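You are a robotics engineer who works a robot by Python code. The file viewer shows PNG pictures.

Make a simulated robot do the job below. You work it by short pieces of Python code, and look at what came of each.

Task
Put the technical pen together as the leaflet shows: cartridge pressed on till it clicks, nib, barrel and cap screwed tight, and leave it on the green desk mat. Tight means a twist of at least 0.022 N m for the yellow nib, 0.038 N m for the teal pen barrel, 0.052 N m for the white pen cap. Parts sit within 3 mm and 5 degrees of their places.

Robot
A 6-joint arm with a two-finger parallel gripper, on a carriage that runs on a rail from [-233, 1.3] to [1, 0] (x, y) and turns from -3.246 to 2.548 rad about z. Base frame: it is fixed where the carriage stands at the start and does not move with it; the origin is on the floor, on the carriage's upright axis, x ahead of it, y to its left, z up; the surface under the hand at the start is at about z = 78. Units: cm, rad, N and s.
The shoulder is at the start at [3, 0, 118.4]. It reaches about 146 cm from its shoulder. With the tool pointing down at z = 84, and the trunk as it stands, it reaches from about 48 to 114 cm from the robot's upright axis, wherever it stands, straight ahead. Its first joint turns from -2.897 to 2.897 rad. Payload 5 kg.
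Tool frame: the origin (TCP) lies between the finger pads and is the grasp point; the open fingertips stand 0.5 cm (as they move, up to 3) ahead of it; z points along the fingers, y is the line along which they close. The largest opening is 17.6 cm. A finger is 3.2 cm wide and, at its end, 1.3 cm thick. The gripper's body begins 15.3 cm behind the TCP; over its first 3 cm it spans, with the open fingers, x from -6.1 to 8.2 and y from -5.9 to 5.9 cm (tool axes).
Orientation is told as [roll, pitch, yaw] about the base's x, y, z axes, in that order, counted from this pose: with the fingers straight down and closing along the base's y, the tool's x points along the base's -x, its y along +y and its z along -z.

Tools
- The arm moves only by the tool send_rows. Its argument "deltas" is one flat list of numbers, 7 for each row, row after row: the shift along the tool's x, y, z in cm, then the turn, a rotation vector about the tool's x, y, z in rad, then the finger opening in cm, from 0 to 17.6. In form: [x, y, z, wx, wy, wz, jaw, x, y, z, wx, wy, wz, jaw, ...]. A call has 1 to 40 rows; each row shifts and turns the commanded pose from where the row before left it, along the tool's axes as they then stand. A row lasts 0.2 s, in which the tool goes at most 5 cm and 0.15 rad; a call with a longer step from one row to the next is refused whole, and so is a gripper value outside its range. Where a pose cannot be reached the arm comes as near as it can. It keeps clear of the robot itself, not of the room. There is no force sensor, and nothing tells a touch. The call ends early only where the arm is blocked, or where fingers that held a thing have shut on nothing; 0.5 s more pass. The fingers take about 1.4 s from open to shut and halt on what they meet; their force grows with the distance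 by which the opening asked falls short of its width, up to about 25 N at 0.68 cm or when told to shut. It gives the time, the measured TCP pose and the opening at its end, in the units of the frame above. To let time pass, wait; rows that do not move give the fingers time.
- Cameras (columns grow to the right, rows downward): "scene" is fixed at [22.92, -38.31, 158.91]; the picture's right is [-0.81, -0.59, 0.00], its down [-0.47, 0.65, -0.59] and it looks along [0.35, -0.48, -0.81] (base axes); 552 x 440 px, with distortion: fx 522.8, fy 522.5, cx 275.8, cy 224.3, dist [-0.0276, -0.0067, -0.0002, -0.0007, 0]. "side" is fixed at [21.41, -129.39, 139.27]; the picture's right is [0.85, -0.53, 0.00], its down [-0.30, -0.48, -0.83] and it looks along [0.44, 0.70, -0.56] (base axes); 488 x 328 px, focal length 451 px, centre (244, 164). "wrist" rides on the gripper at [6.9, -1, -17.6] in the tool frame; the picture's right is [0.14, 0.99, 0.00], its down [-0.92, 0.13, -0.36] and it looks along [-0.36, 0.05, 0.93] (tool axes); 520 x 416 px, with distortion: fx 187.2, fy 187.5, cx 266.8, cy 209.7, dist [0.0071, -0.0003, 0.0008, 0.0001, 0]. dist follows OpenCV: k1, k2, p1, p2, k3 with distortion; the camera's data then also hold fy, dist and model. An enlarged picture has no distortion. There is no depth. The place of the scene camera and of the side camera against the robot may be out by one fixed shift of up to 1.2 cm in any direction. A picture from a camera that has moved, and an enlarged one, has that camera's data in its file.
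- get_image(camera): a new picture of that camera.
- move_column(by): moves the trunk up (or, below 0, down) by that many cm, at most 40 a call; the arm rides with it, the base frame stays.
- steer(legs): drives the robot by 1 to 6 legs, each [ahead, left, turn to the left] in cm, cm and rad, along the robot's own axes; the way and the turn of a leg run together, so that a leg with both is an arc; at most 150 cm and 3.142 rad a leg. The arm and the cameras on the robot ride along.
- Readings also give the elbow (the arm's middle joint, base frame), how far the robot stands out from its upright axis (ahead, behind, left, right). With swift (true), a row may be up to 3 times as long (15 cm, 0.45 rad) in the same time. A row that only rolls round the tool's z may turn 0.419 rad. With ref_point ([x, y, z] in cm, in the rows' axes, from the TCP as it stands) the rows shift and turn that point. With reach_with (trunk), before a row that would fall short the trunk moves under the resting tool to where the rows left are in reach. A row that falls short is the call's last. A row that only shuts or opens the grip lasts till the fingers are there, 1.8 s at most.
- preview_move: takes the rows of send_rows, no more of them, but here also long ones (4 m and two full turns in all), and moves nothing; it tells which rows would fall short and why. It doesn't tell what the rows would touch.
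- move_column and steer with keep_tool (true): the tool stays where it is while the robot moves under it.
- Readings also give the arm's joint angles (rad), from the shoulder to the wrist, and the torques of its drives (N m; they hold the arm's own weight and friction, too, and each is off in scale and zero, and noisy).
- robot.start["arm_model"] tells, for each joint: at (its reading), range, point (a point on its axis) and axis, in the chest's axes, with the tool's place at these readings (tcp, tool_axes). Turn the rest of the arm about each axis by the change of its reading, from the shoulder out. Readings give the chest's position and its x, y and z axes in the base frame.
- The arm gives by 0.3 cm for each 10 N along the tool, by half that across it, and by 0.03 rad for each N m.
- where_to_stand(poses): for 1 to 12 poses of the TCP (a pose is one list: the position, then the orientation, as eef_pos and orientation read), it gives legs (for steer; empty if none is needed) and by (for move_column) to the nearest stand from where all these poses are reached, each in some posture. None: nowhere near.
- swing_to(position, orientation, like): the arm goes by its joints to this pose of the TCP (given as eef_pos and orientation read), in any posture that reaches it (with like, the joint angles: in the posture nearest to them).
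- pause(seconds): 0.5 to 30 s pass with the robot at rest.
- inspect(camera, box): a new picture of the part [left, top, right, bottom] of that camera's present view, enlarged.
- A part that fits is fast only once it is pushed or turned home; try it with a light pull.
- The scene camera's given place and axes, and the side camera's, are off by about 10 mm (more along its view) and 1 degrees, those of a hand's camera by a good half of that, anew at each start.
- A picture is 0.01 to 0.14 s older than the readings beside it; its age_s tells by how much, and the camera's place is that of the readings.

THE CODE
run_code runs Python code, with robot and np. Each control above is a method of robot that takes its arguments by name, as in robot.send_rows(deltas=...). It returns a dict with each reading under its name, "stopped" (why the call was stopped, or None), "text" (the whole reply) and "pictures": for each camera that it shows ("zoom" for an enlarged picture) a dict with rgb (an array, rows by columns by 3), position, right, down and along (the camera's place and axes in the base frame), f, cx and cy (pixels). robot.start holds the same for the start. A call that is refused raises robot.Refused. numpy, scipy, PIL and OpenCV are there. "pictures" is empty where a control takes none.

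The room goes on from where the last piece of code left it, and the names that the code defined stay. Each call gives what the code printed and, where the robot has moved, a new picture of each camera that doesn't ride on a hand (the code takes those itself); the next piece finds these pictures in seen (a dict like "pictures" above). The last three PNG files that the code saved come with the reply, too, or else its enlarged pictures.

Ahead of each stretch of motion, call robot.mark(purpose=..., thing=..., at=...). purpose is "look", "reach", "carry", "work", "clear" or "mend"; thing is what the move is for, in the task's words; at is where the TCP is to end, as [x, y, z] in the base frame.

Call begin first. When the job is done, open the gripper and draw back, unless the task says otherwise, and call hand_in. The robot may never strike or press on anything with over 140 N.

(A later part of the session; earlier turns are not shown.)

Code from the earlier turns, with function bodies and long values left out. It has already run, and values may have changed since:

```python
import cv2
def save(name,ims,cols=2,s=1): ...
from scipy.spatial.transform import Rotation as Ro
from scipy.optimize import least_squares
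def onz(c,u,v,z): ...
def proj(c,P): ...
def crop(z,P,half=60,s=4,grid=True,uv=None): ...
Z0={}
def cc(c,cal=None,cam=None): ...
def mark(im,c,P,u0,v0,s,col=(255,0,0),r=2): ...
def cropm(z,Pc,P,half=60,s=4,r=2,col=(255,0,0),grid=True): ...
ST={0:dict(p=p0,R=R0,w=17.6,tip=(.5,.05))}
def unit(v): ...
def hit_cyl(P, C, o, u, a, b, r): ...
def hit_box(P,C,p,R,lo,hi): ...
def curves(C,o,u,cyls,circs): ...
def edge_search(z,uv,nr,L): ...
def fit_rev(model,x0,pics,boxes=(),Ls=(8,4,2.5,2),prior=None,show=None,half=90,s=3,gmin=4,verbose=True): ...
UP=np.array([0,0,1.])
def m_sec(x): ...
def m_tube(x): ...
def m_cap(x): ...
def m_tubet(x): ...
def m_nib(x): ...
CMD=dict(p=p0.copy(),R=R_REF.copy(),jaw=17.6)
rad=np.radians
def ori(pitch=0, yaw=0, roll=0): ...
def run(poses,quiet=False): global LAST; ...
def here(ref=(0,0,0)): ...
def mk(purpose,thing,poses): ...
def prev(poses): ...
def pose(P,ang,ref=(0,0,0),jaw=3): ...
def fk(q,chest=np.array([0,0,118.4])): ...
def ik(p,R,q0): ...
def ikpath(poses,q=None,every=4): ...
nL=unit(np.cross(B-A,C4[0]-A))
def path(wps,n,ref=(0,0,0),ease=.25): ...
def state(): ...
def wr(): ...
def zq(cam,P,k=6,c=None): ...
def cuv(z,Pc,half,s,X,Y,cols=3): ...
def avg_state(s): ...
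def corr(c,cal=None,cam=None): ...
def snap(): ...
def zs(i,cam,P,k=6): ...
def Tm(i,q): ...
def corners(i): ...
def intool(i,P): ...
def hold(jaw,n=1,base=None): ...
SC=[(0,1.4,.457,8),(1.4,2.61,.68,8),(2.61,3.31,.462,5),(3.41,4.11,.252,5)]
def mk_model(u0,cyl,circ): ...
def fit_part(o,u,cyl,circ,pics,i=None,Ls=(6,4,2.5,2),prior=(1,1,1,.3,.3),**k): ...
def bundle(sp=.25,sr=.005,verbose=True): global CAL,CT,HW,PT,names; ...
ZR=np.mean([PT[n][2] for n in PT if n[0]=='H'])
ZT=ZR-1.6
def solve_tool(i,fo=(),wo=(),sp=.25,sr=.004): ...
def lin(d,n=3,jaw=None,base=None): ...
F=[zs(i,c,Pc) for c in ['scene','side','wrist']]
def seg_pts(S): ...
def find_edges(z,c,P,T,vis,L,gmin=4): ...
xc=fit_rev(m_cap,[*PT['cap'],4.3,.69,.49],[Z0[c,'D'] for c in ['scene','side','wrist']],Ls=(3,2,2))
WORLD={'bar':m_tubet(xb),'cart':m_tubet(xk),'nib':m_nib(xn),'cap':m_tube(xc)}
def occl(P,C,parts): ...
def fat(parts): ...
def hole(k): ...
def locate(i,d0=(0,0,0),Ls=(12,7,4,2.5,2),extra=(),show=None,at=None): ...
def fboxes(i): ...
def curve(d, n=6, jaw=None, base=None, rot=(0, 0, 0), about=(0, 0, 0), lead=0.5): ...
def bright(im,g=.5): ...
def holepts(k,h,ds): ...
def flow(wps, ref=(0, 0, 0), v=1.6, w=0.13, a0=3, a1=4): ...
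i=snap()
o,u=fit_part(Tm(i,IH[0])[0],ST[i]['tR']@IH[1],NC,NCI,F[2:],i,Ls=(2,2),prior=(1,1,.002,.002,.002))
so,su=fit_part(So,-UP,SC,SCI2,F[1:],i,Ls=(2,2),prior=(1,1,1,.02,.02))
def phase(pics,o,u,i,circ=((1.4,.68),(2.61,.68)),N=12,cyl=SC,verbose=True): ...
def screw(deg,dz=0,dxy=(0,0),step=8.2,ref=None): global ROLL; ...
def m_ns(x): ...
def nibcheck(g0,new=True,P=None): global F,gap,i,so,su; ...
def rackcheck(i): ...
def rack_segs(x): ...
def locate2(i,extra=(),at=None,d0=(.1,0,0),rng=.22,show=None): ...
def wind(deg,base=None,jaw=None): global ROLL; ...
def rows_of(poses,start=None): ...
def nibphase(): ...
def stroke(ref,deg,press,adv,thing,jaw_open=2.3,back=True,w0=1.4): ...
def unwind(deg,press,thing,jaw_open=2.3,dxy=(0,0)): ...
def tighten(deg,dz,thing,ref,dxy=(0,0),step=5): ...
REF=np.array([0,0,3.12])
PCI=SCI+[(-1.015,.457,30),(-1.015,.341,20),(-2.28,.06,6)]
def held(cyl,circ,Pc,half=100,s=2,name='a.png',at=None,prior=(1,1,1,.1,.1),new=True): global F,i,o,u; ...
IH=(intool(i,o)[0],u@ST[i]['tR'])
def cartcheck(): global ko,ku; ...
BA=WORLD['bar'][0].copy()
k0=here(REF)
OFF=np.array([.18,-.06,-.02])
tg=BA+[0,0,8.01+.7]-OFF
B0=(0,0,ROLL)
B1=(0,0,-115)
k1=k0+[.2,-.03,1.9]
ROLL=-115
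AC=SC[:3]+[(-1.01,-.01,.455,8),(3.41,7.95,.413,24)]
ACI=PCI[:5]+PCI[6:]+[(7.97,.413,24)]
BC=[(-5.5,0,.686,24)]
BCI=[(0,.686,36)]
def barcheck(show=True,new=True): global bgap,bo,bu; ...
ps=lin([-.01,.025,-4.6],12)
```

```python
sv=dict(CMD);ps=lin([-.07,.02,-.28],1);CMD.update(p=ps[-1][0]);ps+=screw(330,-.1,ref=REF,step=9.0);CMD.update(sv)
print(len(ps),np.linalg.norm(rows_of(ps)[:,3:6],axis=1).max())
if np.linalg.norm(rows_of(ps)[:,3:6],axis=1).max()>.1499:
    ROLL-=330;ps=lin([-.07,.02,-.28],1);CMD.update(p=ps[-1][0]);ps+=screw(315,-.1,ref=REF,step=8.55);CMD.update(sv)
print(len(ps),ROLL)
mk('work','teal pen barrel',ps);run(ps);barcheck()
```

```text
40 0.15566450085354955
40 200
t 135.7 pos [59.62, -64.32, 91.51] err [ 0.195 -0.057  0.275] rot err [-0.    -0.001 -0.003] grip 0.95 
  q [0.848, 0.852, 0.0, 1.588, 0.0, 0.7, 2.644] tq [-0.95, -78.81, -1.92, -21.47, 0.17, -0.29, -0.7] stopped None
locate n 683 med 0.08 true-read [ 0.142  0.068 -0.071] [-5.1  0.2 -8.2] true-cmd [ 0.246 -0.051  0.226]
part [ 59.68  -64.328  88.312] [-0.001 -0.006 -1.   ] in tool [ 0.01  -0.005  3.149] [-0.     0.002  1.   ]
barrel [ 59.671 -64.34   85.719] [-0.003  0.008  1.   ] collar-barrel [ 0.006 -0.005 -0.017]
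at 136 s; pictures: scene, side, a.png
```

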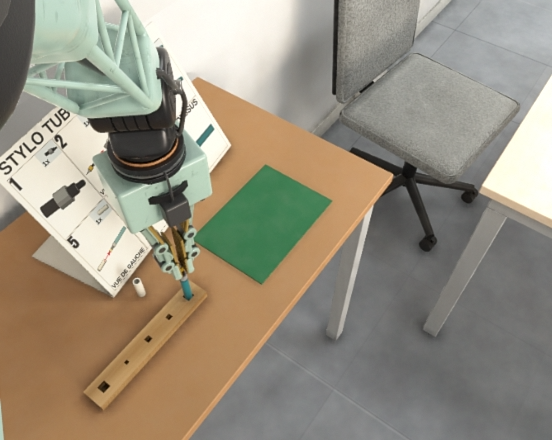

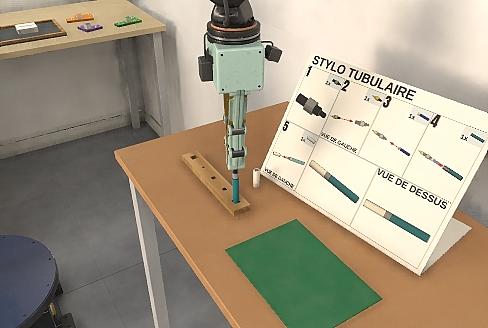

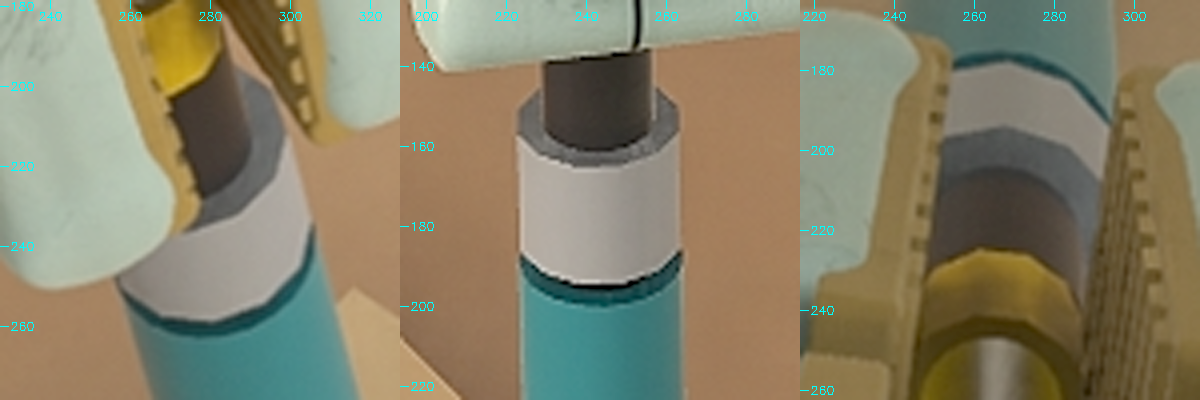

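```python
def turn(deg,base=None,step=14):
    global ROLL
    p,R,j=base or (CMD['p'],CMD['R'],CMD['jaw']);n=int(np.ceil(abs(deg)/step))+2
    k=np.arange(n)+.5;sp=np.minimum(1,np.minimum(k,n-k)/2);s=np.cumsum(sp)/sp.sum();ROLL+=deg
    return [(p.copy(),R@Ro.from_euler('z',deg*t,degrees=True).as_matrix(),j) for t in s]
def ratchet(to0,deg,ease,press,thing,jo=2.3,w0=1.4,cx=-.2):
    ps=lin([-cx*ease,0,ease],1);ps+=hold(jo,1,ps[-1]);ps+=wind(to0-ROLL,ps[-1]);mk('work',thing,ps);run(ps,True)
    ps=hold(w0,1)+hold(0,1);ps+=lin([cx*ease,0,-press],1,base=ps[-1]);ps+=turn(deg,ps[-1]);mk('work',thing,ps);run(ps)
def m_pen(x):
    g=x[5];return np.array(x[:3]),unit([x[3],x[4],-1]),SC[:2]+[(-1.01,-.01,.455,8),(2.61,3.2,.46,1),(2.61+g,7.5,.686,16)],[(1.4,.68,30),(2.61,.68,40),(1.4,.457,24),(2.61+g,.686,40),(0,.457,30),(-1.015,.457,30),(-1.015,.341,20),(-2.28,.06,6)]
def pencheck(g0,new=True,show=True):
    global i,F,so,su,bgap,gap
    P=BA+[0,0,2.59+g0];gap=.005
    if new: i=snap();F=[zs(i,c,BA+[0,0,1]) for c in ('scene','side','wrist')]
    locate2(i,extra=[(P,-UP,[(-2,9,.7,1)],())],at=[hole(.7),hole(2.5),hole(4)]);P[:2]=Tm(i,REF)[0][:2]
    sh=[];x=fit_rev(m_pen,[*P,0,0,g0],F,fboxes(i),(4,2),(1,1,1,.1,.1,.0005),verbose=False);x[5]=max(0,x[2]-2.61-85.49)
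    x=fit_rev(m_pen,x,F,fboxes(i),(1.2,1),(1,1,1,.1,.1,.1),show=sh,half=70,s=3);so,su=m_pen(x)[:2];bgap=x[5]
    print('gap',bgap,'by height',so[2]-2.61-85.49,'nib in tool',intool(i,so)[0],su@ST[i]['tR'])
    a=phase(F,so,su,i);b=nibphase();az=np.degrees(np.arctan2(ST[i]['tR'][1,0],ST[i]['tR'][0,0]))
    print('nib-sec',(b[-1][1]-a[-1][1])%30-30,'nib-tool',(b[-1][1]-az)%30,'ROLL',ROLL)
    if show: save('a.png',[bright(cropm(z,BA+[0,0,.8],None,50,4),.75) for z in F[:2]])
pencheck(.21,False,False)
ratchet(-115,330,.27,.38,'teal pen barrel');pencheck(.11)
```

```text
locate n 655 med 0.08 true-read [ 0.144  0.069 -0.074] [-5.1 -0.  -8.2] true-cmd [ 0.248 -0.05   0.223]
n [145, 125, 138] med 0.22 x [ 59.681 -64.325  88.31   -0.001  -0.007   0.22 ]
gap 0.2196640829920167 by height 0.2096174591564619 nib in tool [ 0.009 -0.007  3.148] [0.001 0.003 1.   ]
phase [('scene', 13.8, 0.0072, 102), ('side', 13.7, 0.0046, 137), ('wrist', 13.2, 0.0075, 69)]
phase [('scene', 0.7, 0.0057, 92), ('wrist', 26.4, 0.0056, 138)]
nib-sec -16.8 nib-tool 16.1027286409046 ROLL 200
t 147.3 pos [59.75, -64.29, 91.52] err [ 0.325 -0.027  0.395] rot err [ 0.001 -0.003  0.007] grip 0.91 
  q [0.85, 0.853, 0.0, 1.583, 0.003, 0.705, 2.894] tq [-1.09, -77.35, -2.73, -19.51, 0.47, -0.88, -0.97] stopped None
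locate n 572 med 0.1 true-read [ 0.04   0.025 -0.07 ] [-3.7  0.  -4.7] true-cmd [ 0.315 -0.135  0.358]
n [173, 129, 127] med 0.3 x [ 59.757 -64.411  88.198  -0.011   0.001   0.113]
gap 0.11312602687114771 by height 0.09835517695466933 nib in tool [ 0.017 -0.001  3.284] [-0.011  0.005  1.   ]
phase [('scene', 14.2, 0.0072, 93), ('side', 14.6, 0.0052, 153), ('wrist', 13.4, 0.0079, 65)]
phase [('scene', 28.0, 0.0049, 163), ('wrist', 27.2, 0.005, 133)]
nib-sec -16.200000000000003 nib-tool 1.623024780180316 ROLL 215
at 147 s; pictures: scene, side, a.png
```

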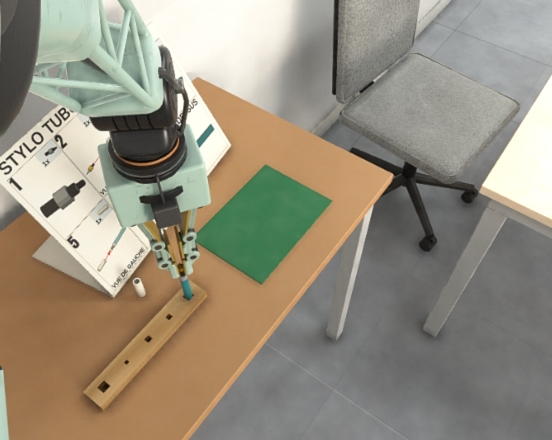

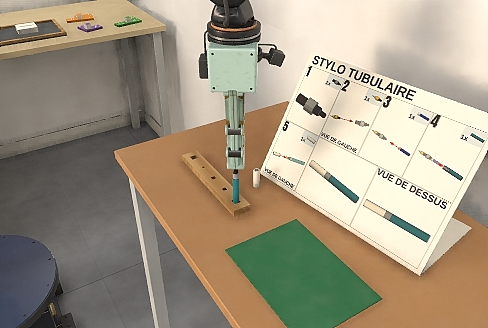

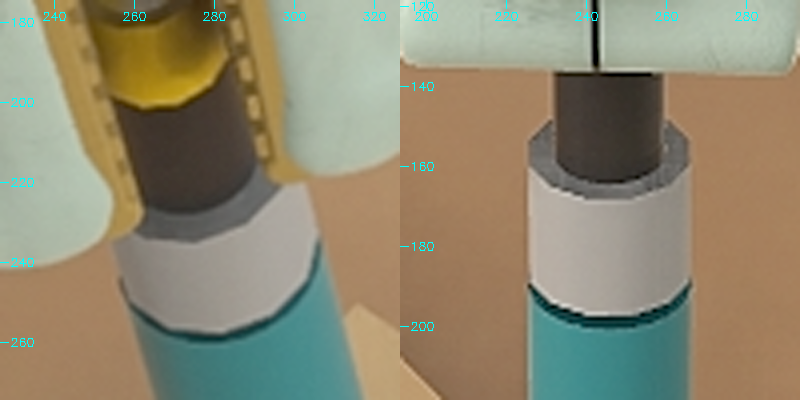

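```python
ratchet(-115,330,.24,.42,'teal pen barrel',cx=-.25);pencheck(.02)
```

```text
t 159.0 pos [59.68, -64.47, 91.18] err [ 0.255 -0.207  0.235] rot err [0.001 0.001 0.007] grip 0.93 
  q [0.848, 0.857, 0.0, 1.581, -0.003, 0.703, 2.901] tq [-1.97, -77.24, -2.42, -21.1, 0.5, -0.79, -0.94] stopped None
locate n 577 med 0.1 true-read [ 0.042  0.074 -0.013] [ -3.7   0.2 -19. ] true-cmd [ 0.303 -0.172  0.256]
n [150, 100, 122] med 0.22 x [ 59.738 -64.448  88.108  -0.008   0.     -0.03 ]
gap -0.030202744850985338 by height 0.008017852672750791 nib in tool [ 0.02  -0.009  3.093] [-0.006  0.     1.   ]
phase [('scene', 15.4, 0.0079, 92), ('side', 15.7, 0.0041, 135), ('wrist', 15.4, 0.0078, 66)]
phase [('scene', 0.3, 0.0053, 159), ('wrist', 28.1, 0.0059, 137)]
nib-sec -17.299999999999997 nib-tool 1.6757860520428522 ROLL 215
at 159 s; pictures: scene, side, a.png
```

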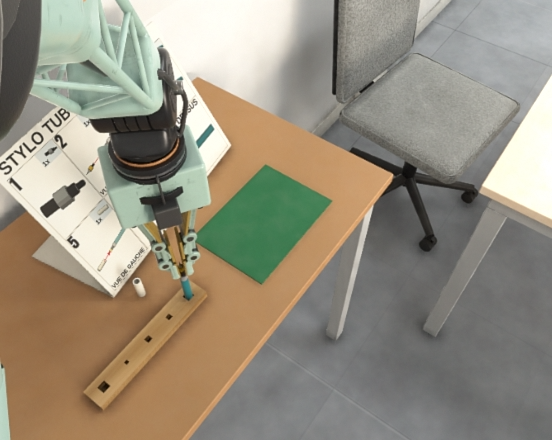

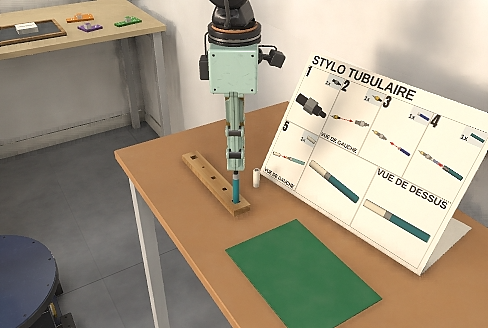

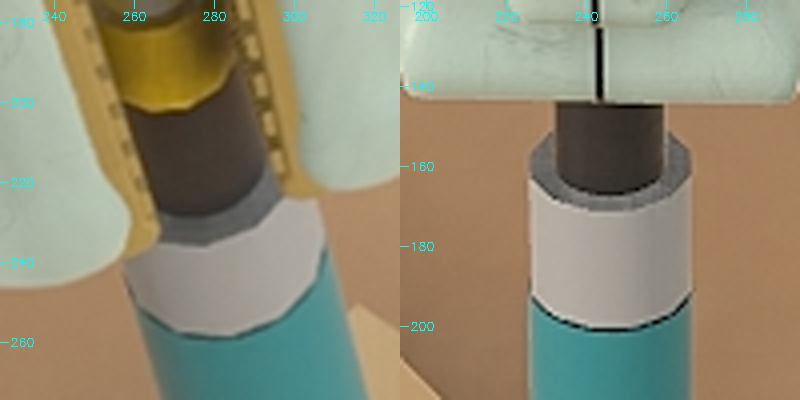

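```python
ratchet(-15,135,.28,.5,'teal pen barrel',cx=-.25);pencheck(.0)
```

```text
t 166.8 pos [59.51, -64.28, 91.12] err [ 0.085 -0.017  0.395] rot err [-0.003  0.001  0.009] grip 0.93 
  q [0.848, 0.857, 0.0, 1.587, -0.005, 0.698, 1.241] tq [0.35, -75.74, -2.56, -17.9, 0.27, -0.93, -0.73] stopped None
locate n 629 med 0.13 true-read [ 0.143  0.011 -0.046] [-1.9  0.9 -2.3] true-cmd [ 0.297 -0.105  0.426]
n [32, 181, 125] med 0.33 x [ 59.755 -64.273  88.091  -0.007  -0.012  -0.019]
gap -0.018723874077070095 by height -0.009343907113958494 nib in tool [ 0.105 -0.018  3.06 ] [-0.012 -0.001  1.   ]
phase [('scene', 29.3, 0.0085, 18), ('side', 28.7, 0.0089, 144), ('wrist', 27.9, 0.0091, 67)]
phase [('side', 10.0, 0.0046, 155), ('wrist', 11.0, 0.0066, 136)]
nib-sec -16.9 nib-tool 10.384948242907043 ROLL 120
at 167 s; pictures: scene, side, a.png
```

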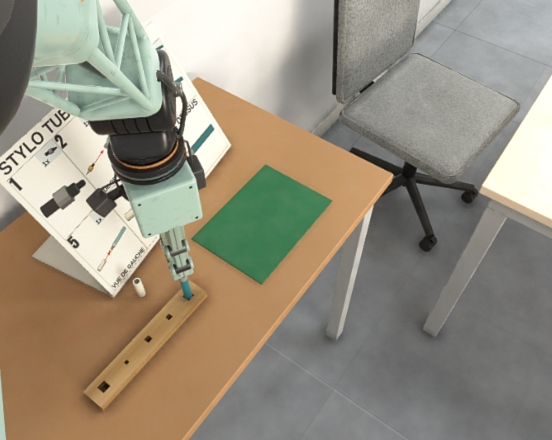

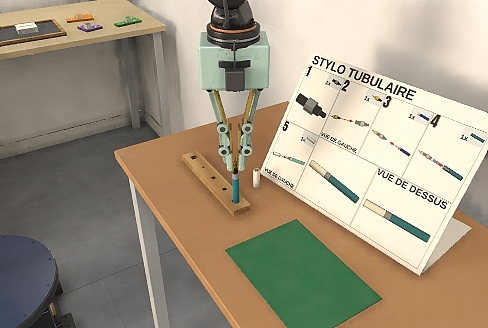

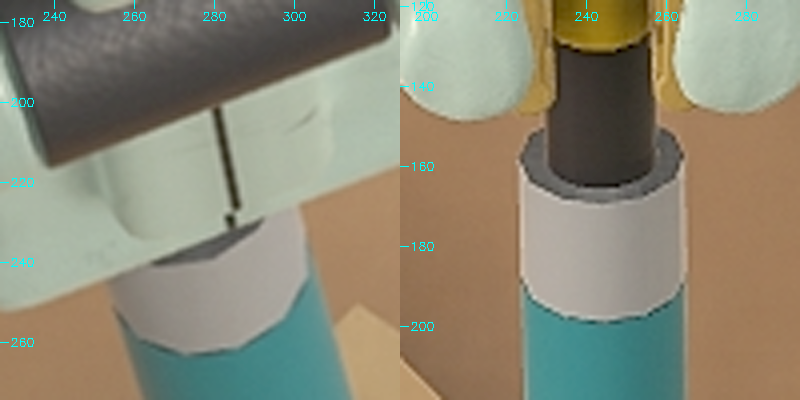

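```python
REF=np.array([.1,0,3.08])
tighten(50,-.2,'teal pen barrel',REF,(-.05,-.06));pencheck(.0)
```

```text
t 170.0 pos [59.6, -64.36, 91.13] err [ 0.274 -0.106  0.605] rot err [-0.004 -0.002  0.007] grip 0.93 
  q [0.85, 0.855, 0.0, 1.59, 0.0, 0.693, 2.11] tq [0.31, -69.94, -3.64, -17.25, 0.37, 0.04, -0.68] stopped None
locate n 667 med 0.08 true-read [-0.007  0.008 -0.044] [ 3.5  1.4 -5.3] true-cmd [ 0.266 -0.178  0.625]
n [36, 93, 125] med 0.23 x [ 59.701 -64.404  88.081  -0.001  -0.     -0.02 ]
gap -0.02024045454604696 by height -0.018621708168538476 nib in tool [ 0.103 -0.008  3.069] [-0.004  0.     1.   ]
phase [('scene', 11.5, 0.0107, 16), ('side', 11.5, 0.0063, 129), ('wrist', 11.2, 0.0089, 66)]
phase [('wrist', 23.9, 0.0052, 139)]
nib-sec -17.3 nib-tool 13.25522390700643 ROLL 170
at 170 s; pictures: scene, side, a.png
```

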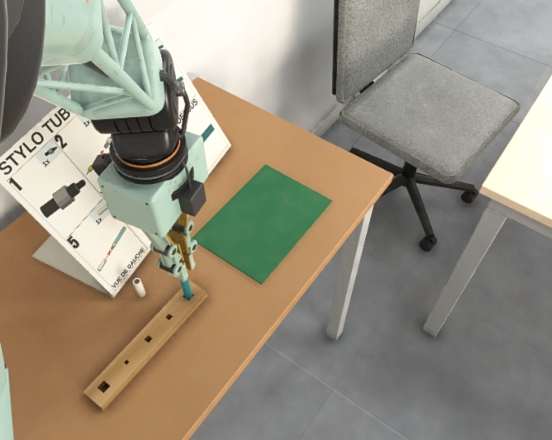

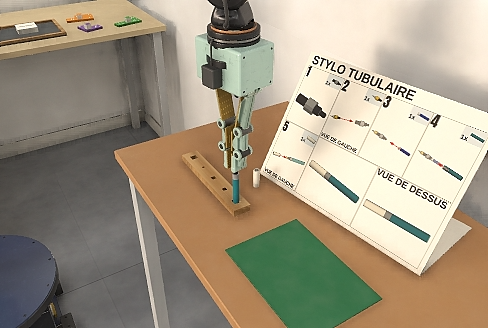

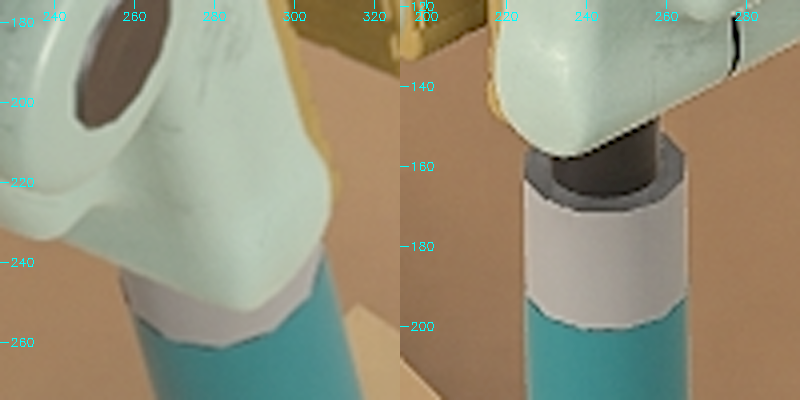

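```python
PIV=hole(4)+[0,0,-.6]-np.array([.27,-.13,0])
def lean(deg,dz=0,n=5,base=None):
    p,R,j=base or (CMD['p'],CMD['R'],CMD['jaw']);out=[]
    for t in np.arange(1,n+1)/n:
        t=t*t*(3-2*t);Q=Ro.from_euler('x',-deg*t,degrees=True).as_matrix();pv=PIV+[0,0,-.6]
        out.append((pv+Q@(p-pv)+[0,0,dz*t],Q@R,j))
    return out
ps=lean(6.5,.1,6);ps+=turn(40,ps[-1],step=6);q=ikpath(ps,every=100)
assert q[6]<2.97
mk('work','teal pen barrel',ps);run(ps)
def leancheck():
    global i,F,so,su,gap
    i=snap();P=Tm(i,REF)[0];F=[zs(i,c,P-[0,0,1.5]) for c in ('scene','side','wrist')];U=ST[i]['R'][:,2]
    rackcheck(i);locate2(i,extra=[(P,U,[(-2,9,.7,1)],())],at=[hole(.7),hole(2.5),hole(4)]);P=Tm(i,REF)[0]
    x=fit_rev(m_pen,[*P,-U[0]/U[2],-U[1]/U[2],0],F,fboxes(i),(5,3,1.5),(1,1,1,.1,.1,.0005));so,su=m_pen(x)[:2]
    print('nib in tool',intool(i,so)[0],su@ST[i]['tR'],'at rack top',so+su*(ZR-so[2])/su[2]-hole(4))
    a=phase(F,so,su,i);b=nibphase();az=np.degrees(np.arctan2(ST[i]['tR'][1,0],ST[i]['tR'][0,0]))
    print('nib-sec',(b[-1][1]-a[-1][1])%30-30,'nib-tool',(b[-1][1]-az)%30,'ROLL',ROLL)
    save('a.png',[zs(i,'side',BA-[0,0,1.5],5),crop(cc(F[2]),so,55,3)])
leancheck()
```

```text
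0 [ 59.326 -64.151  90.532] [ 0.848  0.857  0.     1.604 -0.009  0.675  2.126]
14 [ 59.326 -62.86   90.546] [ 0.809  0.822  0.     1.7   -0.152  0.542  2.983]
Traceback (most recent call last):
  File "code63", line 9, in <module>
    assert q[6]<2.97
           ^^^^^^^^^
AssertionError
at 170 s; pictures: none, as the robot has not moved
```

```python
ROLL=170
ps=lean(6.5,.1,6);ps+=turn(36,ps[-1],step=6)
mk('work','teal pen barrel',ps);run(ps)
def leancheck():
    global i,F,so,su,gap
    i=snap();P=Tm(i,REF)[0];F=[zs(i,c,P-[0,0,1.5]) for c in ('scene','side','wrist')];U=ST[i]['R'][:,2]
    rackcheck(i);locate2(i,extra=[(P,U,[(-2,9,.7,1)],())],at=[hole(.7),hole(2.5),hole(4)]);P=Tm(i,REF)[0]
    x=fit_rev(m_pen,[*P,-U[0]/U[2],-U[1]/U[2],0],F,fboxes(i),(5,3,1.5),(1,1,1,.1,.1,.0005));so,su=m_pen(x)[:2]
    print('nib in tool',intool(i,so)[0],su@ST[i]['tR'],'at rack top',so+su*(ZR-so[2])/su[2]-hole(4))
    a=phase(F,so,su,i);b=nibphase();az=np.degrees(np.arctan2(ST[i]['tR'][1,0],ST[i]['tR'][0,0]))
    print('nib-sec',(b[-1][1]-a[-1][1])%30-30,'nib-tool',(b[-1][1]-az)%30,'ROLL',ROLL)
    save('a.png',[zs(i,'side',BA-[0,0,1.5],5),crop(cc(F[2]),so,55,3)])
leancheck()
```

```text
t 173.2 pos [59.56, -62.98, 91.03] err [ 0.234 -0.12   0.484] rot err [-0.003 -0.001  0.006] grip 0.93 
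  q [0.806, 0.819, 0.0, 1.691, -0.154, 0.553, 2.911] tq [-0.44, -67.42, -2.45, -16.81, 0.16, -0.27, -0.74] stopped None
rack shift [-0.002  0.008  0.   ]
locate n 581 med 0.08 true-read [0.105 0.109 0.001] [-2.7 -0.4 -4.4] true-cmd [ 0.357 -0.07   0.55 ]
n [179, 130, 133] med 0.34 x [ 59.765 -63.323  88.058  -0.016  -0.115  -0.   ]
nib in tool [ 0.091 -0.006  3.064] [-0.015  0.003  1.   ] at rack top [-0.066  0.061  0.   ]
phase [('scene', 6.4, 0.0098, 73), ('side', 5.7, 0.006, 156), ('wrist', 5.4, 0.0091, 65)]
phase [('scene', 18.0, 0.005, 179), ('wrist', 18.7, 0.0054, 139)]
nib-sec -16.700000000000003 nib-tool 14.057414758474408 ROLL 206
at 173 s; pictures: scene, side, a.png
```

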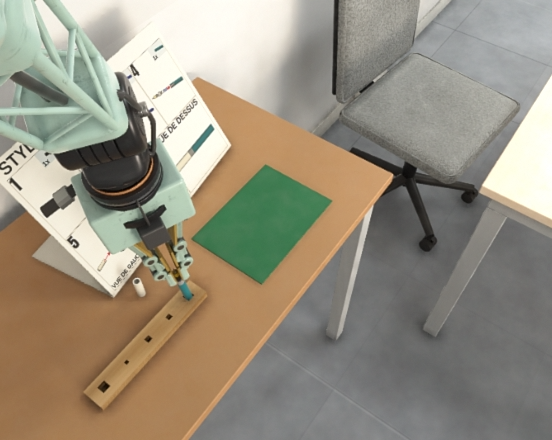

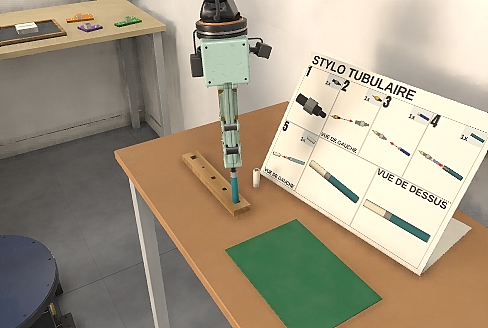

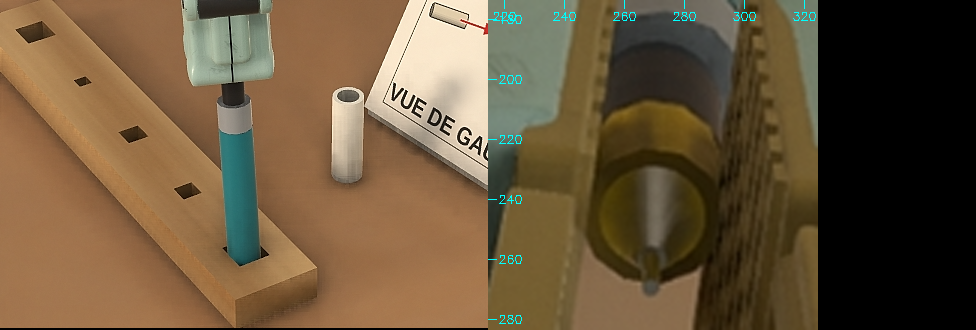

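```python
ps=lean(-6.5,.35,6);ps+=lin([.1,0,.2],1,base=ps[-1]);ps+=hold(2.8,1,ps[-1]);ps+=lin([0,0,3.4],5,base=ps[-1])
mk('clear','pen',ps);run(ps)
print(Ro.from_matrix(CMD['R']@ori(0,0,ROLL).T).as_rotvec())
i=snap();F=[zs(i,c,BA+[0,0,1]) for c in ('scene','side')]
x=fit_rev(m_pen,[BA[0],BA[1],88.12,0,0,0],F,fboxes(i),(6,3,1.5),(1,1,1,.1,.1,.0005));PO,PU=m_pen(x)[:2]
q0=np.array([1.2,1.3,0,2.0,1.93,1.65,-.2])
for dz in (-15,0,15):
    for yw_ in (-25,-10,0,10):
        p,R,_=pose([59.7,-64.4,89.2-dz],(104,yw_,180),(0,0,2.3));print('place',dz,yw_,ik(p,R,q0))
for yw_ in (-15,-25,-35):
    p,R,_=pose([67.4,-60.4,80],(76,yw_,180),(0,0,2.3));print('pick',yw_,ik(p,R,q0))
g=zs(i,'side',Tm(i,[0,0,-18])[0],3)
grid=np.array([[x,0,z] for x in (-8,-7,-6,-5,5,6,7,8,9,10) for z in np.arange(-15,-23,-1)])
save('a.png',[mark(cv2.resize(g['rgb'],None,fx=1.8,fy=1.8),cc(g),Tm(i,grid)+[.1,0,0],0,0,1.8,r=1)])
```

```text
t 176.3 pos [59.65, -64.32, 94.62] err [ 0.224 -0.054  0.046] rot err [-0.002 -0.001  0.003] grip 2.78 
  q [0.848, 0.817, 0.0, 1.58, -0.003, 0.742, 2.745] tq [-0.26, -79.68, -1.49, -23.99, 0.57, -0.46, -0.66] stopped None
[-0.  0.  0.]
n [229, 221] med 0.21 x [ 59.631 -64.421  88.131  -0.001   0.001  -0.   ]
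place -15 -25 [ 1.099  1.12   0.     2.213  2.438  1.964 -0.127]
place -15 -10 [ 1.2    1.118  0.     2.071  2.105  1.839 -0.042]
place -15 0 [1.239 1.127 0.    1.951 1.916 1.794 0.062]
place -15 10 [1.259 1.146 0.    1.814 1.75  1.786 0.184]
place 0 -25 [ 1.099  1.368  0.     2.052  2.412  2.03  -0.191]
place 0 -10 [ 1.2    1.357  0.     1.918  2.083  1.882 -0.12 ]
place 0 0 [ 1.239  1.358  0.     1.801  1.898  1.821 -0.018]
place 0 10 [1.259 1.371 0.    1.666 1.733 1.799 0.106]
place 15 -25 [ 1.099  1.6    0.     1.826  2.41   2.034 -0.195]
place 15 -10 [ 1.2    1.588  0.     1.696  2.08   1.887 -0.128]
place 15 0 [ 1.239  1.589  0.     1.58   1.896  1.824 -0.026]
place 15 10 [1.259 1.601 0.    1.441 1.732 1.8   0.101]
pick -15 [ 1.028  1.231  0.     2.062  2.395  1.437 -0.106]
pick -25 [ 0.945  1.237  0.     2.135  2.649  1.529 -0.112]
pick -35 [ 0.844  1.243  0.     2.178  2.916  1.598 -0.064]
at 176 s; pictures: scene, side, a.png
```

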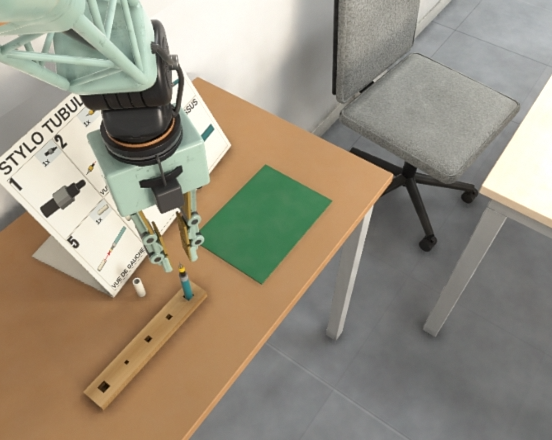

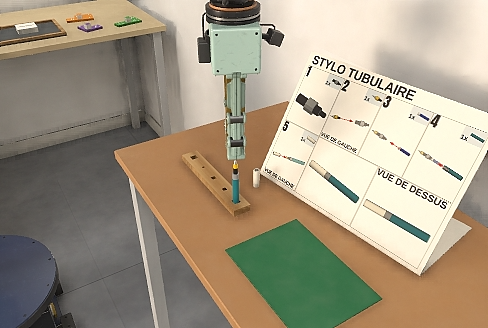

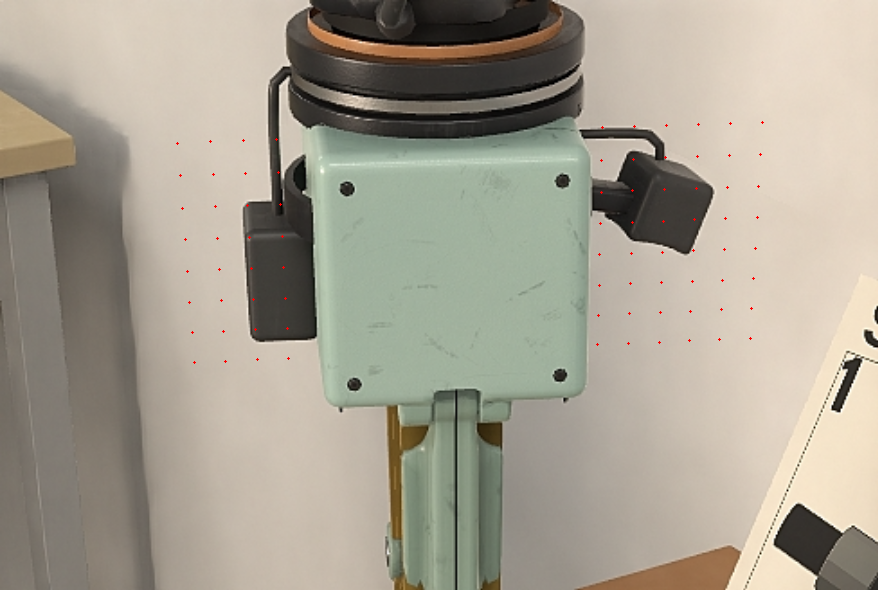

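```python
e1=onz(cc(Z0['side','t1']),234,162,ZT-.15);e2=onz(cc(Z0['scene','t2']),277,216,ZT-.15);print('edge',e1,e2)
def boxpts(lo,hi,d=.5):
    g=np.stack(np.meshgrid(*[np.linspace(a,b,max(2,int((b-a)/d)+1)) for a,b in zip(lo,hi)],indexing='ij'),-1).reshape(-1,3)
    return g[(np.isclose(g,lo)|np.isclose(g,hi)).any(1)]
def grip_pts(w):
    h=max(w,1.38)/2;f=np.r_[boxpts([-1.6,h,-1.4],[1.6,h+1.35,3.02]),boxpts([-1.9,h+.3,-2.8],[1.9,h+2.6,-.5]),boxpts([-1.6,h,-6],[1.6,h+2.6,-1.4]),boxpts([-1.95,h+.8,-7.6],[1.95,h+3.5,-5.2]),boxpts([-1.6,h,-15.3],[1.6,5,-6])]
    return np.r_[f,f*[1,-1,1],boxpts([-3.9,-5.9,-23.5],[3.9,5.9,-15.3],1),boxpts([-6.2,-1.7,-20],[-3.9,1.7,-15.3]),boxpts([5.3,-2.5,-21],[8.6,.6,-17.5]),boxpts([-7,-7,-40],[7,7,-27],2)]
def sdbox(P,lo,hi):
    q=np.maximum(np.array(lo)-P,P-np.array(hi));return np.linalg.norm(np.maximum(q,0),axis=1)+np.minimum(q.max(1),0)
LA=np.array([70.9,-57.05,78.15])
def clear(ps):
    out={}
    for k,(p,R,j) in enumerate(ps):
        P=p+grip_pts(j)@R.T
        lf=np.maximum((P-LA)@nL,(P-LA)@unit([-.152,.988,0]));lf=np.maximum(lf,P[:,2]-104.5)
        d={'desk':sdbox(P,[44.9,-112,73],[100,-28.5,ZT]).min(),'rack':sdbox(P,[57.7,-67,77],[61.85,-41.9,ZR]).min(),'pen':sdbox(P,[PO[0]-.7,PO[1]-.7,78],[PO[0]+.7,PO[1]+.7,90.4]).min(),'leaf':lf.min()}
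        for n,v in d.items():
            if n not in out or v<out[n][0]: out[n]=(round(float(v),2),k)
    print(len(ps),out)
G=np.array([0,0,2.3]);CP=np.array([xc[0],xc[1],ZT+2.85]);YW=-24;A6=(76,YW,180);hd=np.array([np.cos(rad(YW)),np.sin(rad(YW)),0])
OFFH=np.array([0,-.1,-.3]);k0=here(G);pre=CP-2.2*hd+[0,0,1.0]-OFFH
P1=flow([(0,k0,(0,-26,180),2.8),(.25,[60.3,-59,93],(16,-16,180),2.8),(.65,[62.5,-57,87],(55,-17,180),2.8),(1,pre,A6,2.8)],G,v=1.2,w=.07)
clear(P1);q=ikpath(P1,every=4);clear([pose(CP,A6,G,2.8)])
A7=(104,18,0);PL=np.array([PO[0],PO[1],PO[2]-1.4+.3+4.4-2.85]);clear([pose(PL,A7,G,0)]);clear([pose(PL+[0,0,1],A7,G,0)])
P2=flow([(0,CP,A6,0),(.15,CP+[-1,.5,6],(76,-22,175),0),(.5,[62,-59.5,94],(85,-5,90),0),(.85,PL+[0,.5,6],(101,16,8),0),(1,PL+[0,0,4],A7,0)],G,v=1.4,w=.125)
P2=[(p,R,0) for p,R,j in P2];clear(P2);q=ikpath(P2+[pose(PL,A7,G,0)],q,every=5)
```

```text
edge [ 45.132 -28.359  77.662] [  44.48  -112.034   77.662]
26 {'desk': (2.39, 25), 'rack': (1.38, 25), 'pen': (1.23, 0), 'leaf': (4.52, 25)}
0 [ 59.432 -64.086  94.628] [0.85  0.813 0.    1.592 0.003 0.731 2.737]
4 [ 59.56  -60.607  95.215] [0.849 0.74  0.    1.764 0.145 0.517 2.495]
8 [ 59.794 -58.112  94.684] [0.889 0.696 0.    1.98  1.054 0.26  1.532]
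12 [ 60.052 -57.037  92.022] [0.943 0.753 0.    2.149 2.227 0.501 0.307]
16 [ 60.609 -56.466  88.642] [0.99  0.897 0.    2.242 2.446 0.933 0.002]
20 [ 61.957 -57.044  85.116] [ 1.     1.084  0.     2.24   2.523  1.33  -0.114]
24 [ 63.334 -58.411  82.623] [ 0.974  1.204  0.     2.191  2.602  1.537 -0.133]
25 [ 63.399 -58.485  82.518] [ 0.973  1.208  0.     2.188  2.606  1.544 -0.133]
1 {'desk': (1.09, 0), 'rack': (0.37, 0), 'pen': (1.63, 0), 'leaf': (2.28, 0)}
1 {'desk': (0.79, 0), 'rack': (6.37, 0), 'pen': (-0.13, 0), 'leaf': (13.87, 0)}
1 {'desk': (0.79, 0), 'rack': (7.34, 0), 'pen': (-0.13, 0), 'leaf': (14.36, 0)}
35 {'desk': (1.32, 0), 'rack': (0.67, 0), 'pen': (0.4, 34), 'leaf': (2.74, 0)}
0 [ 65.384 -59.46   81.448] [ 0.954  1.221  0.     2.138  2.623  1.515 -0.111]
5 [ 64.334 -59.046  87.361] [ 0.982  1.122  0.     2.199  2.559  1.476 -0.194]
10 [ 62.285 -59.021  91.559] [ 1.064  1.075  0.     2.202  2.368  1.469 -0.712]
15 [ 60.613 -59.153  93.625] [ 1.135  1.075  0.     2.161  2.179  1.491 -1.28 ]
20 [ 59.255 -59.628  94.268] [ 1.196  1.11   0.     2.071  1.983  1.533 -1.828]
25 [ 58.188 -61.672  94.295] [ 1.245  1.176  0.     1.903  1.784  1.61  -2.322]
30 [ 57.46  -64.47   94.154] [ 1.267  1.271  0.     1.677  1.635  1.748 -2.788]
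35 [ 57.508 -65.111  88.024] [ 1.264  1.398  0.     1.538  1.614  1.811 -2.93 ]
at 176 s; pictures: none, as the robot has not moved
```

```python
r=robot.preview_move(deltas=[float(v) for v in rows_of(P1[1::2]+P2[1::2]+[pose(PL,A7,G,0)]).ravel()]);print(r['text'])
assert 'every row' in r['text']
mk('reach','white pen cap',P1);run(P1)
WORLD['pen']=m_pen(x)
i=snap();sh=[];locate2(i,d0=(-.1,0,-.15),at=[hole(1),CP,hole(4)+[0,0,3]],show=sh)
print('cap in tool',intool(i,CP),'axis',UP@ST[i]['tR']);save('a.png',sh,3,.8)
```

```text
every row is in reach
t 182.2 pos [63.64, -58.49, 82.68] err [ 0.241 -0.005  0.162] rot err [ 0.001 -0.002  0.009] grip 2.78 
  q [0.974, 1.206, 0.0, 2.183, 2.595, 1.541, -0.131] tq [-2.04, -75.88, -4.1, 0.5, -0.12, 4.05, -0.65] stopped None
locate n 335 med 0.18 true-read [-0.135  0.167 -0.234] [-5.4 -1.7 -5.6] true-cmd [ 0.06   0.092 -0.055]
cap in tool [[-0.671  0.216  4.758]] axis [ 0.97   0.004 -0.242]
at 182 s; pictures: scene, side, a.png
```

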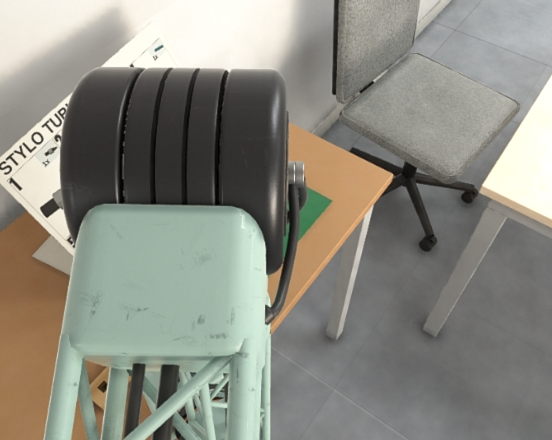

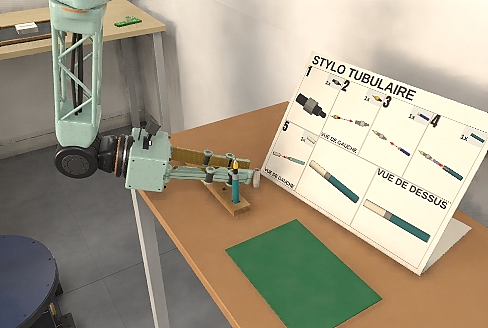

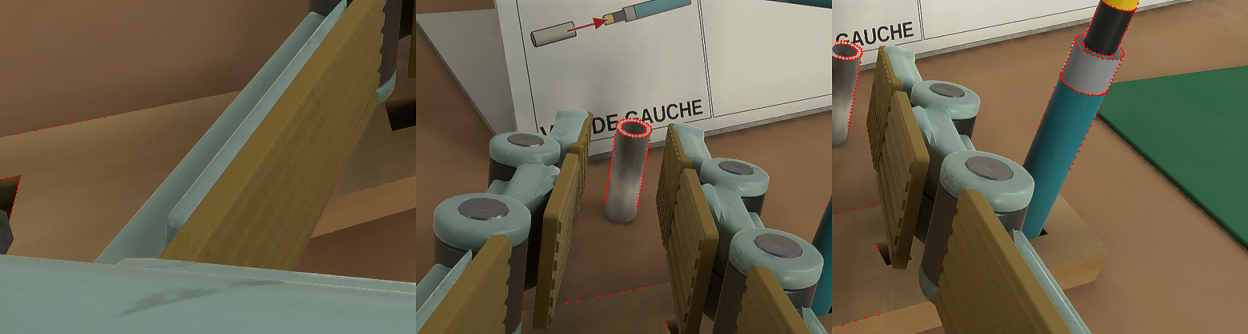

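```python
d=ST[i]['tR']@(intool(i,CP)[0]-G)+[0,0,.03]
ps=lin(d,8);ps+=hold(1.9,1,ps[-1])+hold(0,1,ps[-1]);mk('reach','white pen cap',ps);run(ps)
WCAP=WORLD.pop('cap');CC=[(-4.33,0,.697,24)];CCI=[(0,.697,40),(0,.492,30)]
uu=np.array([np.cos(rad(14)),0,-np.sin(rad(14))]);IH=(G+1.52*uu,uu)
i=snap();F=[zs(i,c,CP) for c in ('side','wrist')];locate2(i,d0=(-.1,.1,-.2),extra=[WCAP],at=[hole(1)+[2,0,0],hole(2.5),hole(4)+[0,0,3]])
sh=[];o,u=fit_part(xc[:3],UP,CC,CCI,F,i,show=sh,half=(90,130),s=1.6);print(o,u,intool(i,o),u@ST[i]['tR'],IH);save('a.png',sh)
```

```text
t 185.0 pos [65.27, -59.54, 81.31] err [-0.075  0.041  0.006] rot err [ 0.001 -0.004  0.012] grip 1.35 
  q [0.96, 1.223, 0.0, 2.133, 2.608, 1.513, -0.11] tq [-0.78, -78.48, -1.16, 0.79, -0.11, 4.02, -1.05] stopped None
locate n 159 med 0.25 true-read [-0.097  0.121 -0.119] [-4.5 -0.5 -3.7] true-cmd [-0.132  0.073 -0.012]
[ 67.402 -60.441  82.198] [-0.001  0.002  1.   ] [[ 1.449 -0.02   2.095]] [ 0.971 -0.001 -0.24 ] (array([1.475, 0.   , 1.932]), array([ 0.97 ,  0.   , -0.242]))
at 185 s; pictures: scene, side, a.png
```

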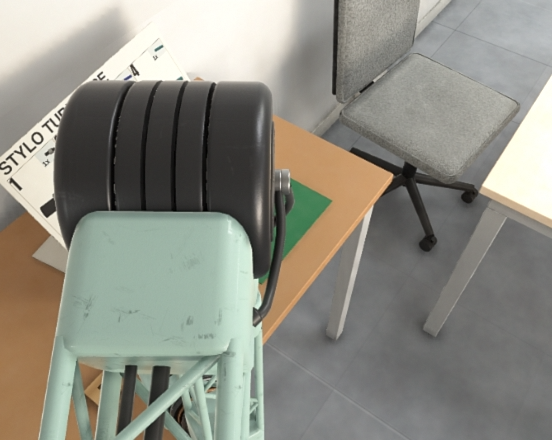

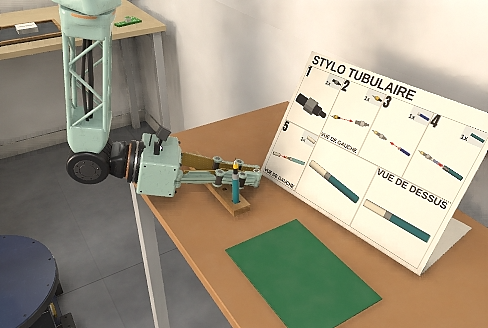

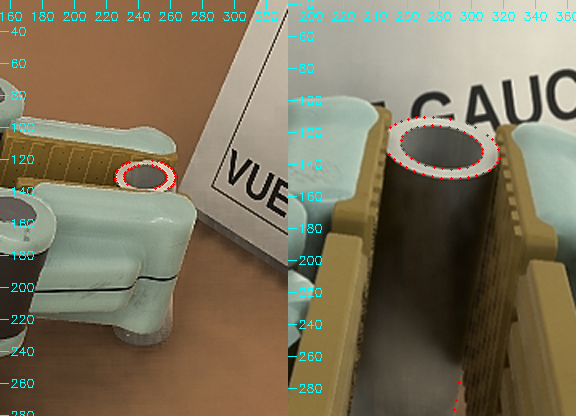

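```python
IH=(np.array([1.449,0,2.095]),unit([.971,0,-.24]));M=IH[0];k0=here(M);A7=(103.9,18,0)
tg=np.array([PO[0],PO[1],91.0])-np.array([-.1,0,-.2])
P2=flow([(0,k0,A6,0),(.15,k0+[-.8,.5,6],(76,-22,175),0),(.5,[62,-59.8,94],(85,-5,90),0),(.85,tg+[0,.5,1.8],(101,16,8),0),(1,tg,A7,0)],M,v=1.4,w=.125,a0=4,a1=5)
clear(P2);mk('carry','white pen cap',P2);run(P2)
i=snap();F=[zs(i,c,PO+[0,0,3.5]) for c in ('scene','side','wrist')]
save('a.png',[cropm(z,PO+[0,0,3.5],None,(110,160),1.6) for z in F],3)
```

```text
36 {'desk': (1.35, 0), 'rack': (0.67, 0), 'pen': (0.48, 35), 'leaf': (2.81, 0)}
t 192.7 pos [57.67, -65.16, 92.36] err [ 0.204 -0.003  0.257] rot err [0.003 0.005 0.003] grip 1.35 
  q [1.262, 1.333, 0.0, 1.587, 1.616, 1.805, -2.909] tq [-0.21, -88.05, -2.49, -9.34, 1.11, 3.73, -1.07] stopped None
at 193 s; pictures: scene, side, a.png
```

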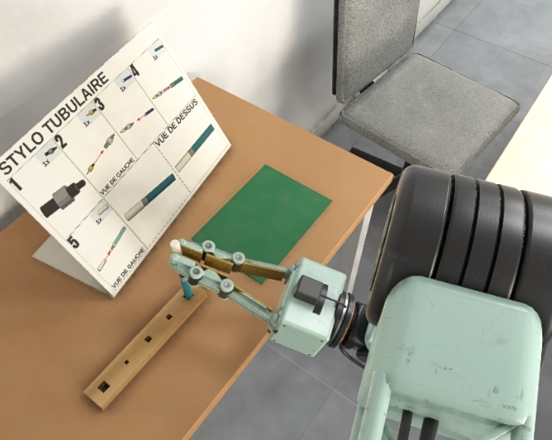

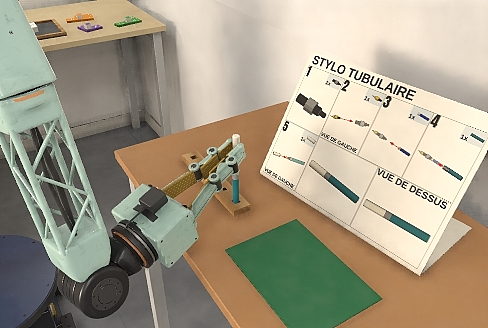

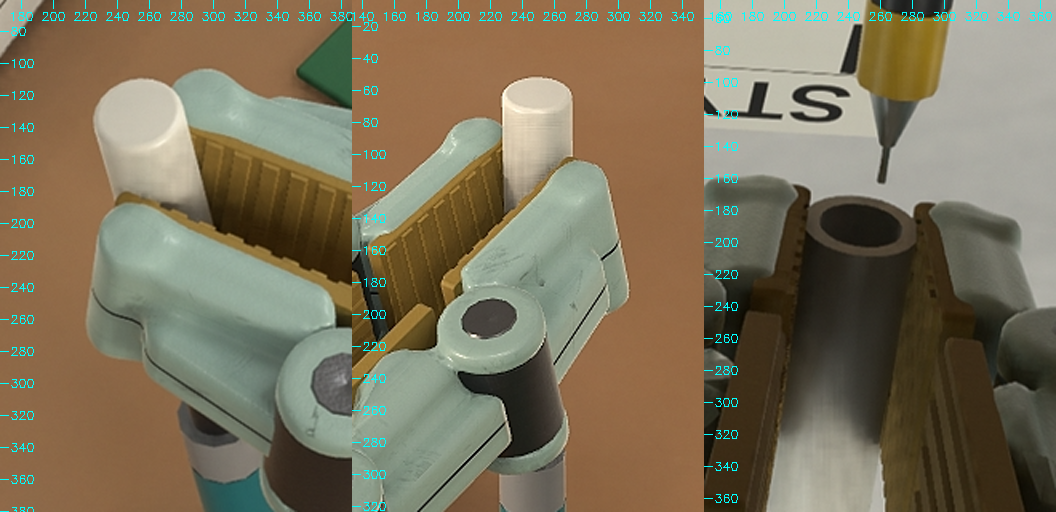

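```python
CC2=[(-4.33,0,.697,30)];CCI2=[(0,.697,40),(0,.492,30),(-4.33,.697,40)]
PENM=m_pen([0,0,0,0,0,0])[2:]
def capfit(i,F,y0=None,Ls=(12,8,5,3,2,1.5),show=True):
    s=ST[i];mc=mk_model(IH[1],CC2,CCI2);mp=mk_model(-UP,*PENM)
    x0=np.r_[np.zeros(6),IH[0],0,0,PO,0,0];sg=np.r_[.3,.3,.3,.004,.004,.012,.02,.02,.02,.003,.003,.1,.1,.02,.01,.01];x=x0.copy()
    if y0 is not None: x[:6]=y0
    def bodies(x):
        s['tp']=s['p']+x[:3];s['tR']=s['R']@Ro.from_rotvec(x[3:6]).as_matrix();o,u,a,b=mc(x[6:11])
        return [(s['tp']+s['tR']@o,s['tR']@u,a,b),mp(x[11:])]
    def allc(C,B):
        c=[curves(C,*b) for b in B];return np.concatenate([k[0] for k in c]),np.concatenate([k[1] for k in c])
    for L in Ls:
        B=bodies(x);dat=[]
        for z in F:
            c=cc(z);C=c['position'];P,T=allc(C,B);vis=occl(P,C,B)
            for bx in fboxes(i)+[(np.zeros(3),np.eye(3),[44.8,-112,70],[100,-28,ZT+.05])]: vis&=~hit_box(P,C,*bx)
            dat.append(find_edges(z,c,P,T,vis,L,3))
        def f(x):
            B=bodies(x);r=[]
            for z,(ix,e,n) in zip(F,dat):
                if len(ix): c=cc(z);r.append(((proj(c,allc(c['position'],B)[0][ix])-e)*n).sum(1))
            return np.concatenate(r+[(x-x0)/sg]*(3 if L<4 else 10))
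        r=least_squares(f,x,loss='soft_l1' if L>2 else 'cauchy',f_scale=.7,x_scale=sg,max_nfev=15);x=r.x
    B=bodies(x);(o,u,_,_),(po,pu,_,_)=B;ax=po+pu*(o[2]-po[2])/pu[2]
    print('n',[len(d[0]) for d in dat],'med',np.median(abs(r.fun)).round(2),'true-read',x[:3],x[3:6]*1000,'inhand',x[6:11]);print('mouth',o,u,'pen',po,pu,'\nmouth-axis',(o-ax)[:2],'above shoulder',o[2]-po[2]-1.015,'above collar',o[2]-po[2]+1.4,'true-cmd',s['tp']-s['cp'])
    if show: save('a.png',[cropm(z,o-u*(0 if z['cam']=='wrist' else 1),allc(cc(z)['position'],B)[0][d[0]] if len(d[0]) else None,(80,130),2,1) for z,d in zip(F,dat)],3)
    return x,o,u,po,pu,o-ax
res_=capfit(i,F)
```

```text
n [121, 68, 147] med 0.27 true-read [-0.182 -0.027 -0.327] [-0.097 -1.495 -3.307] inhand [ 1.454 -0.008  2.099 -0.     0.   ]
mouth [ 59.782 -64.536  91.1  ] [-0.003  0.001 -1.   ] pen [ 59.642 -64.422  88.119] [-0.001 -0.001 -1.   ] 
mouth-axis [ 0.137 -0.116] above shoulder 1.965963605254786 above collar 4.380963605254786 true-cmd [ 0.048 -0.112 -0.09 ]
at 193 s; pictures: a.png
```

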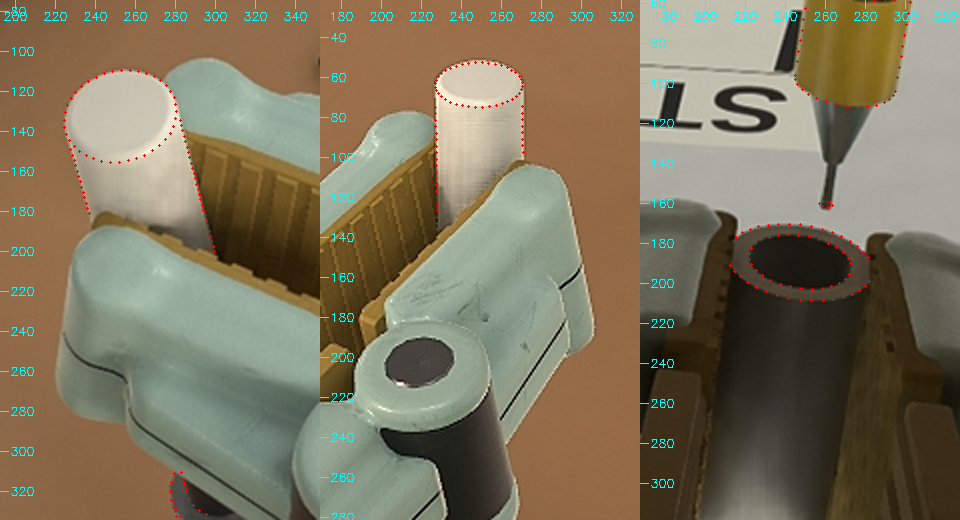

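```python
def capstep(d,n=6,purpose='carry'):
    global i,F,res_
    off=ST[i]['tp']-ST[i]['cp'];Rt=ST[i]['tR'];ps=curve(d,n);mk(purpose,'white pen cap',ps);run(ps)
    i=snap();F=[zs(i,c,Tm(i,IH[0])[0]+[0,0,0 if c=='wrist' else .5]) for c in ('scene','side','wrist')]
    res_=capfit(i,F,np.r_[ST[i]['cp']+off-ST[i]['p'],Ro.from_matrix(ST[i]['R'].T@Rt).as_rotvec()],Ls=(8,5,3,2,1.5))
PO=res_[3].copy();capstep([-.137,.116,-1.72],7)
```

```text
t 194.2 pos [57.5, -65.11, 90.56] err [ 0.171 -0.069  0.177] rot err [0.003 0.005 0.003] grip 1.35 
  q [1.264, 1.358, 0.0, 1.569, 1.613, 1.806, -2.916] tq [-0.3, -88.81, -1.52, -9.55, 1.44, 4.0, -0.67] stopped None
n [117, 68, 194] med 0.26 true-read [-0.125  0.032 -0.276] [-0.136 -0.755 -6.368] inhand [ 1.454 -0.007  2.095 -0.    -0.   ]
mouth [ 59.63  -64.47   89.388] [-0.002 -0.001 -1.   ] pen [ 59.653 -64.423  88.105] [ 0.    -0.004 -1.   ] 
mouth-axis [-0.022 -0.052] above shoulder 0.2681330175043548 above collar 2.6831330175043546 true-cmd [ 0.036 -0.161 -0.081]
at 194 s; pictures: scene, side, a.png
```

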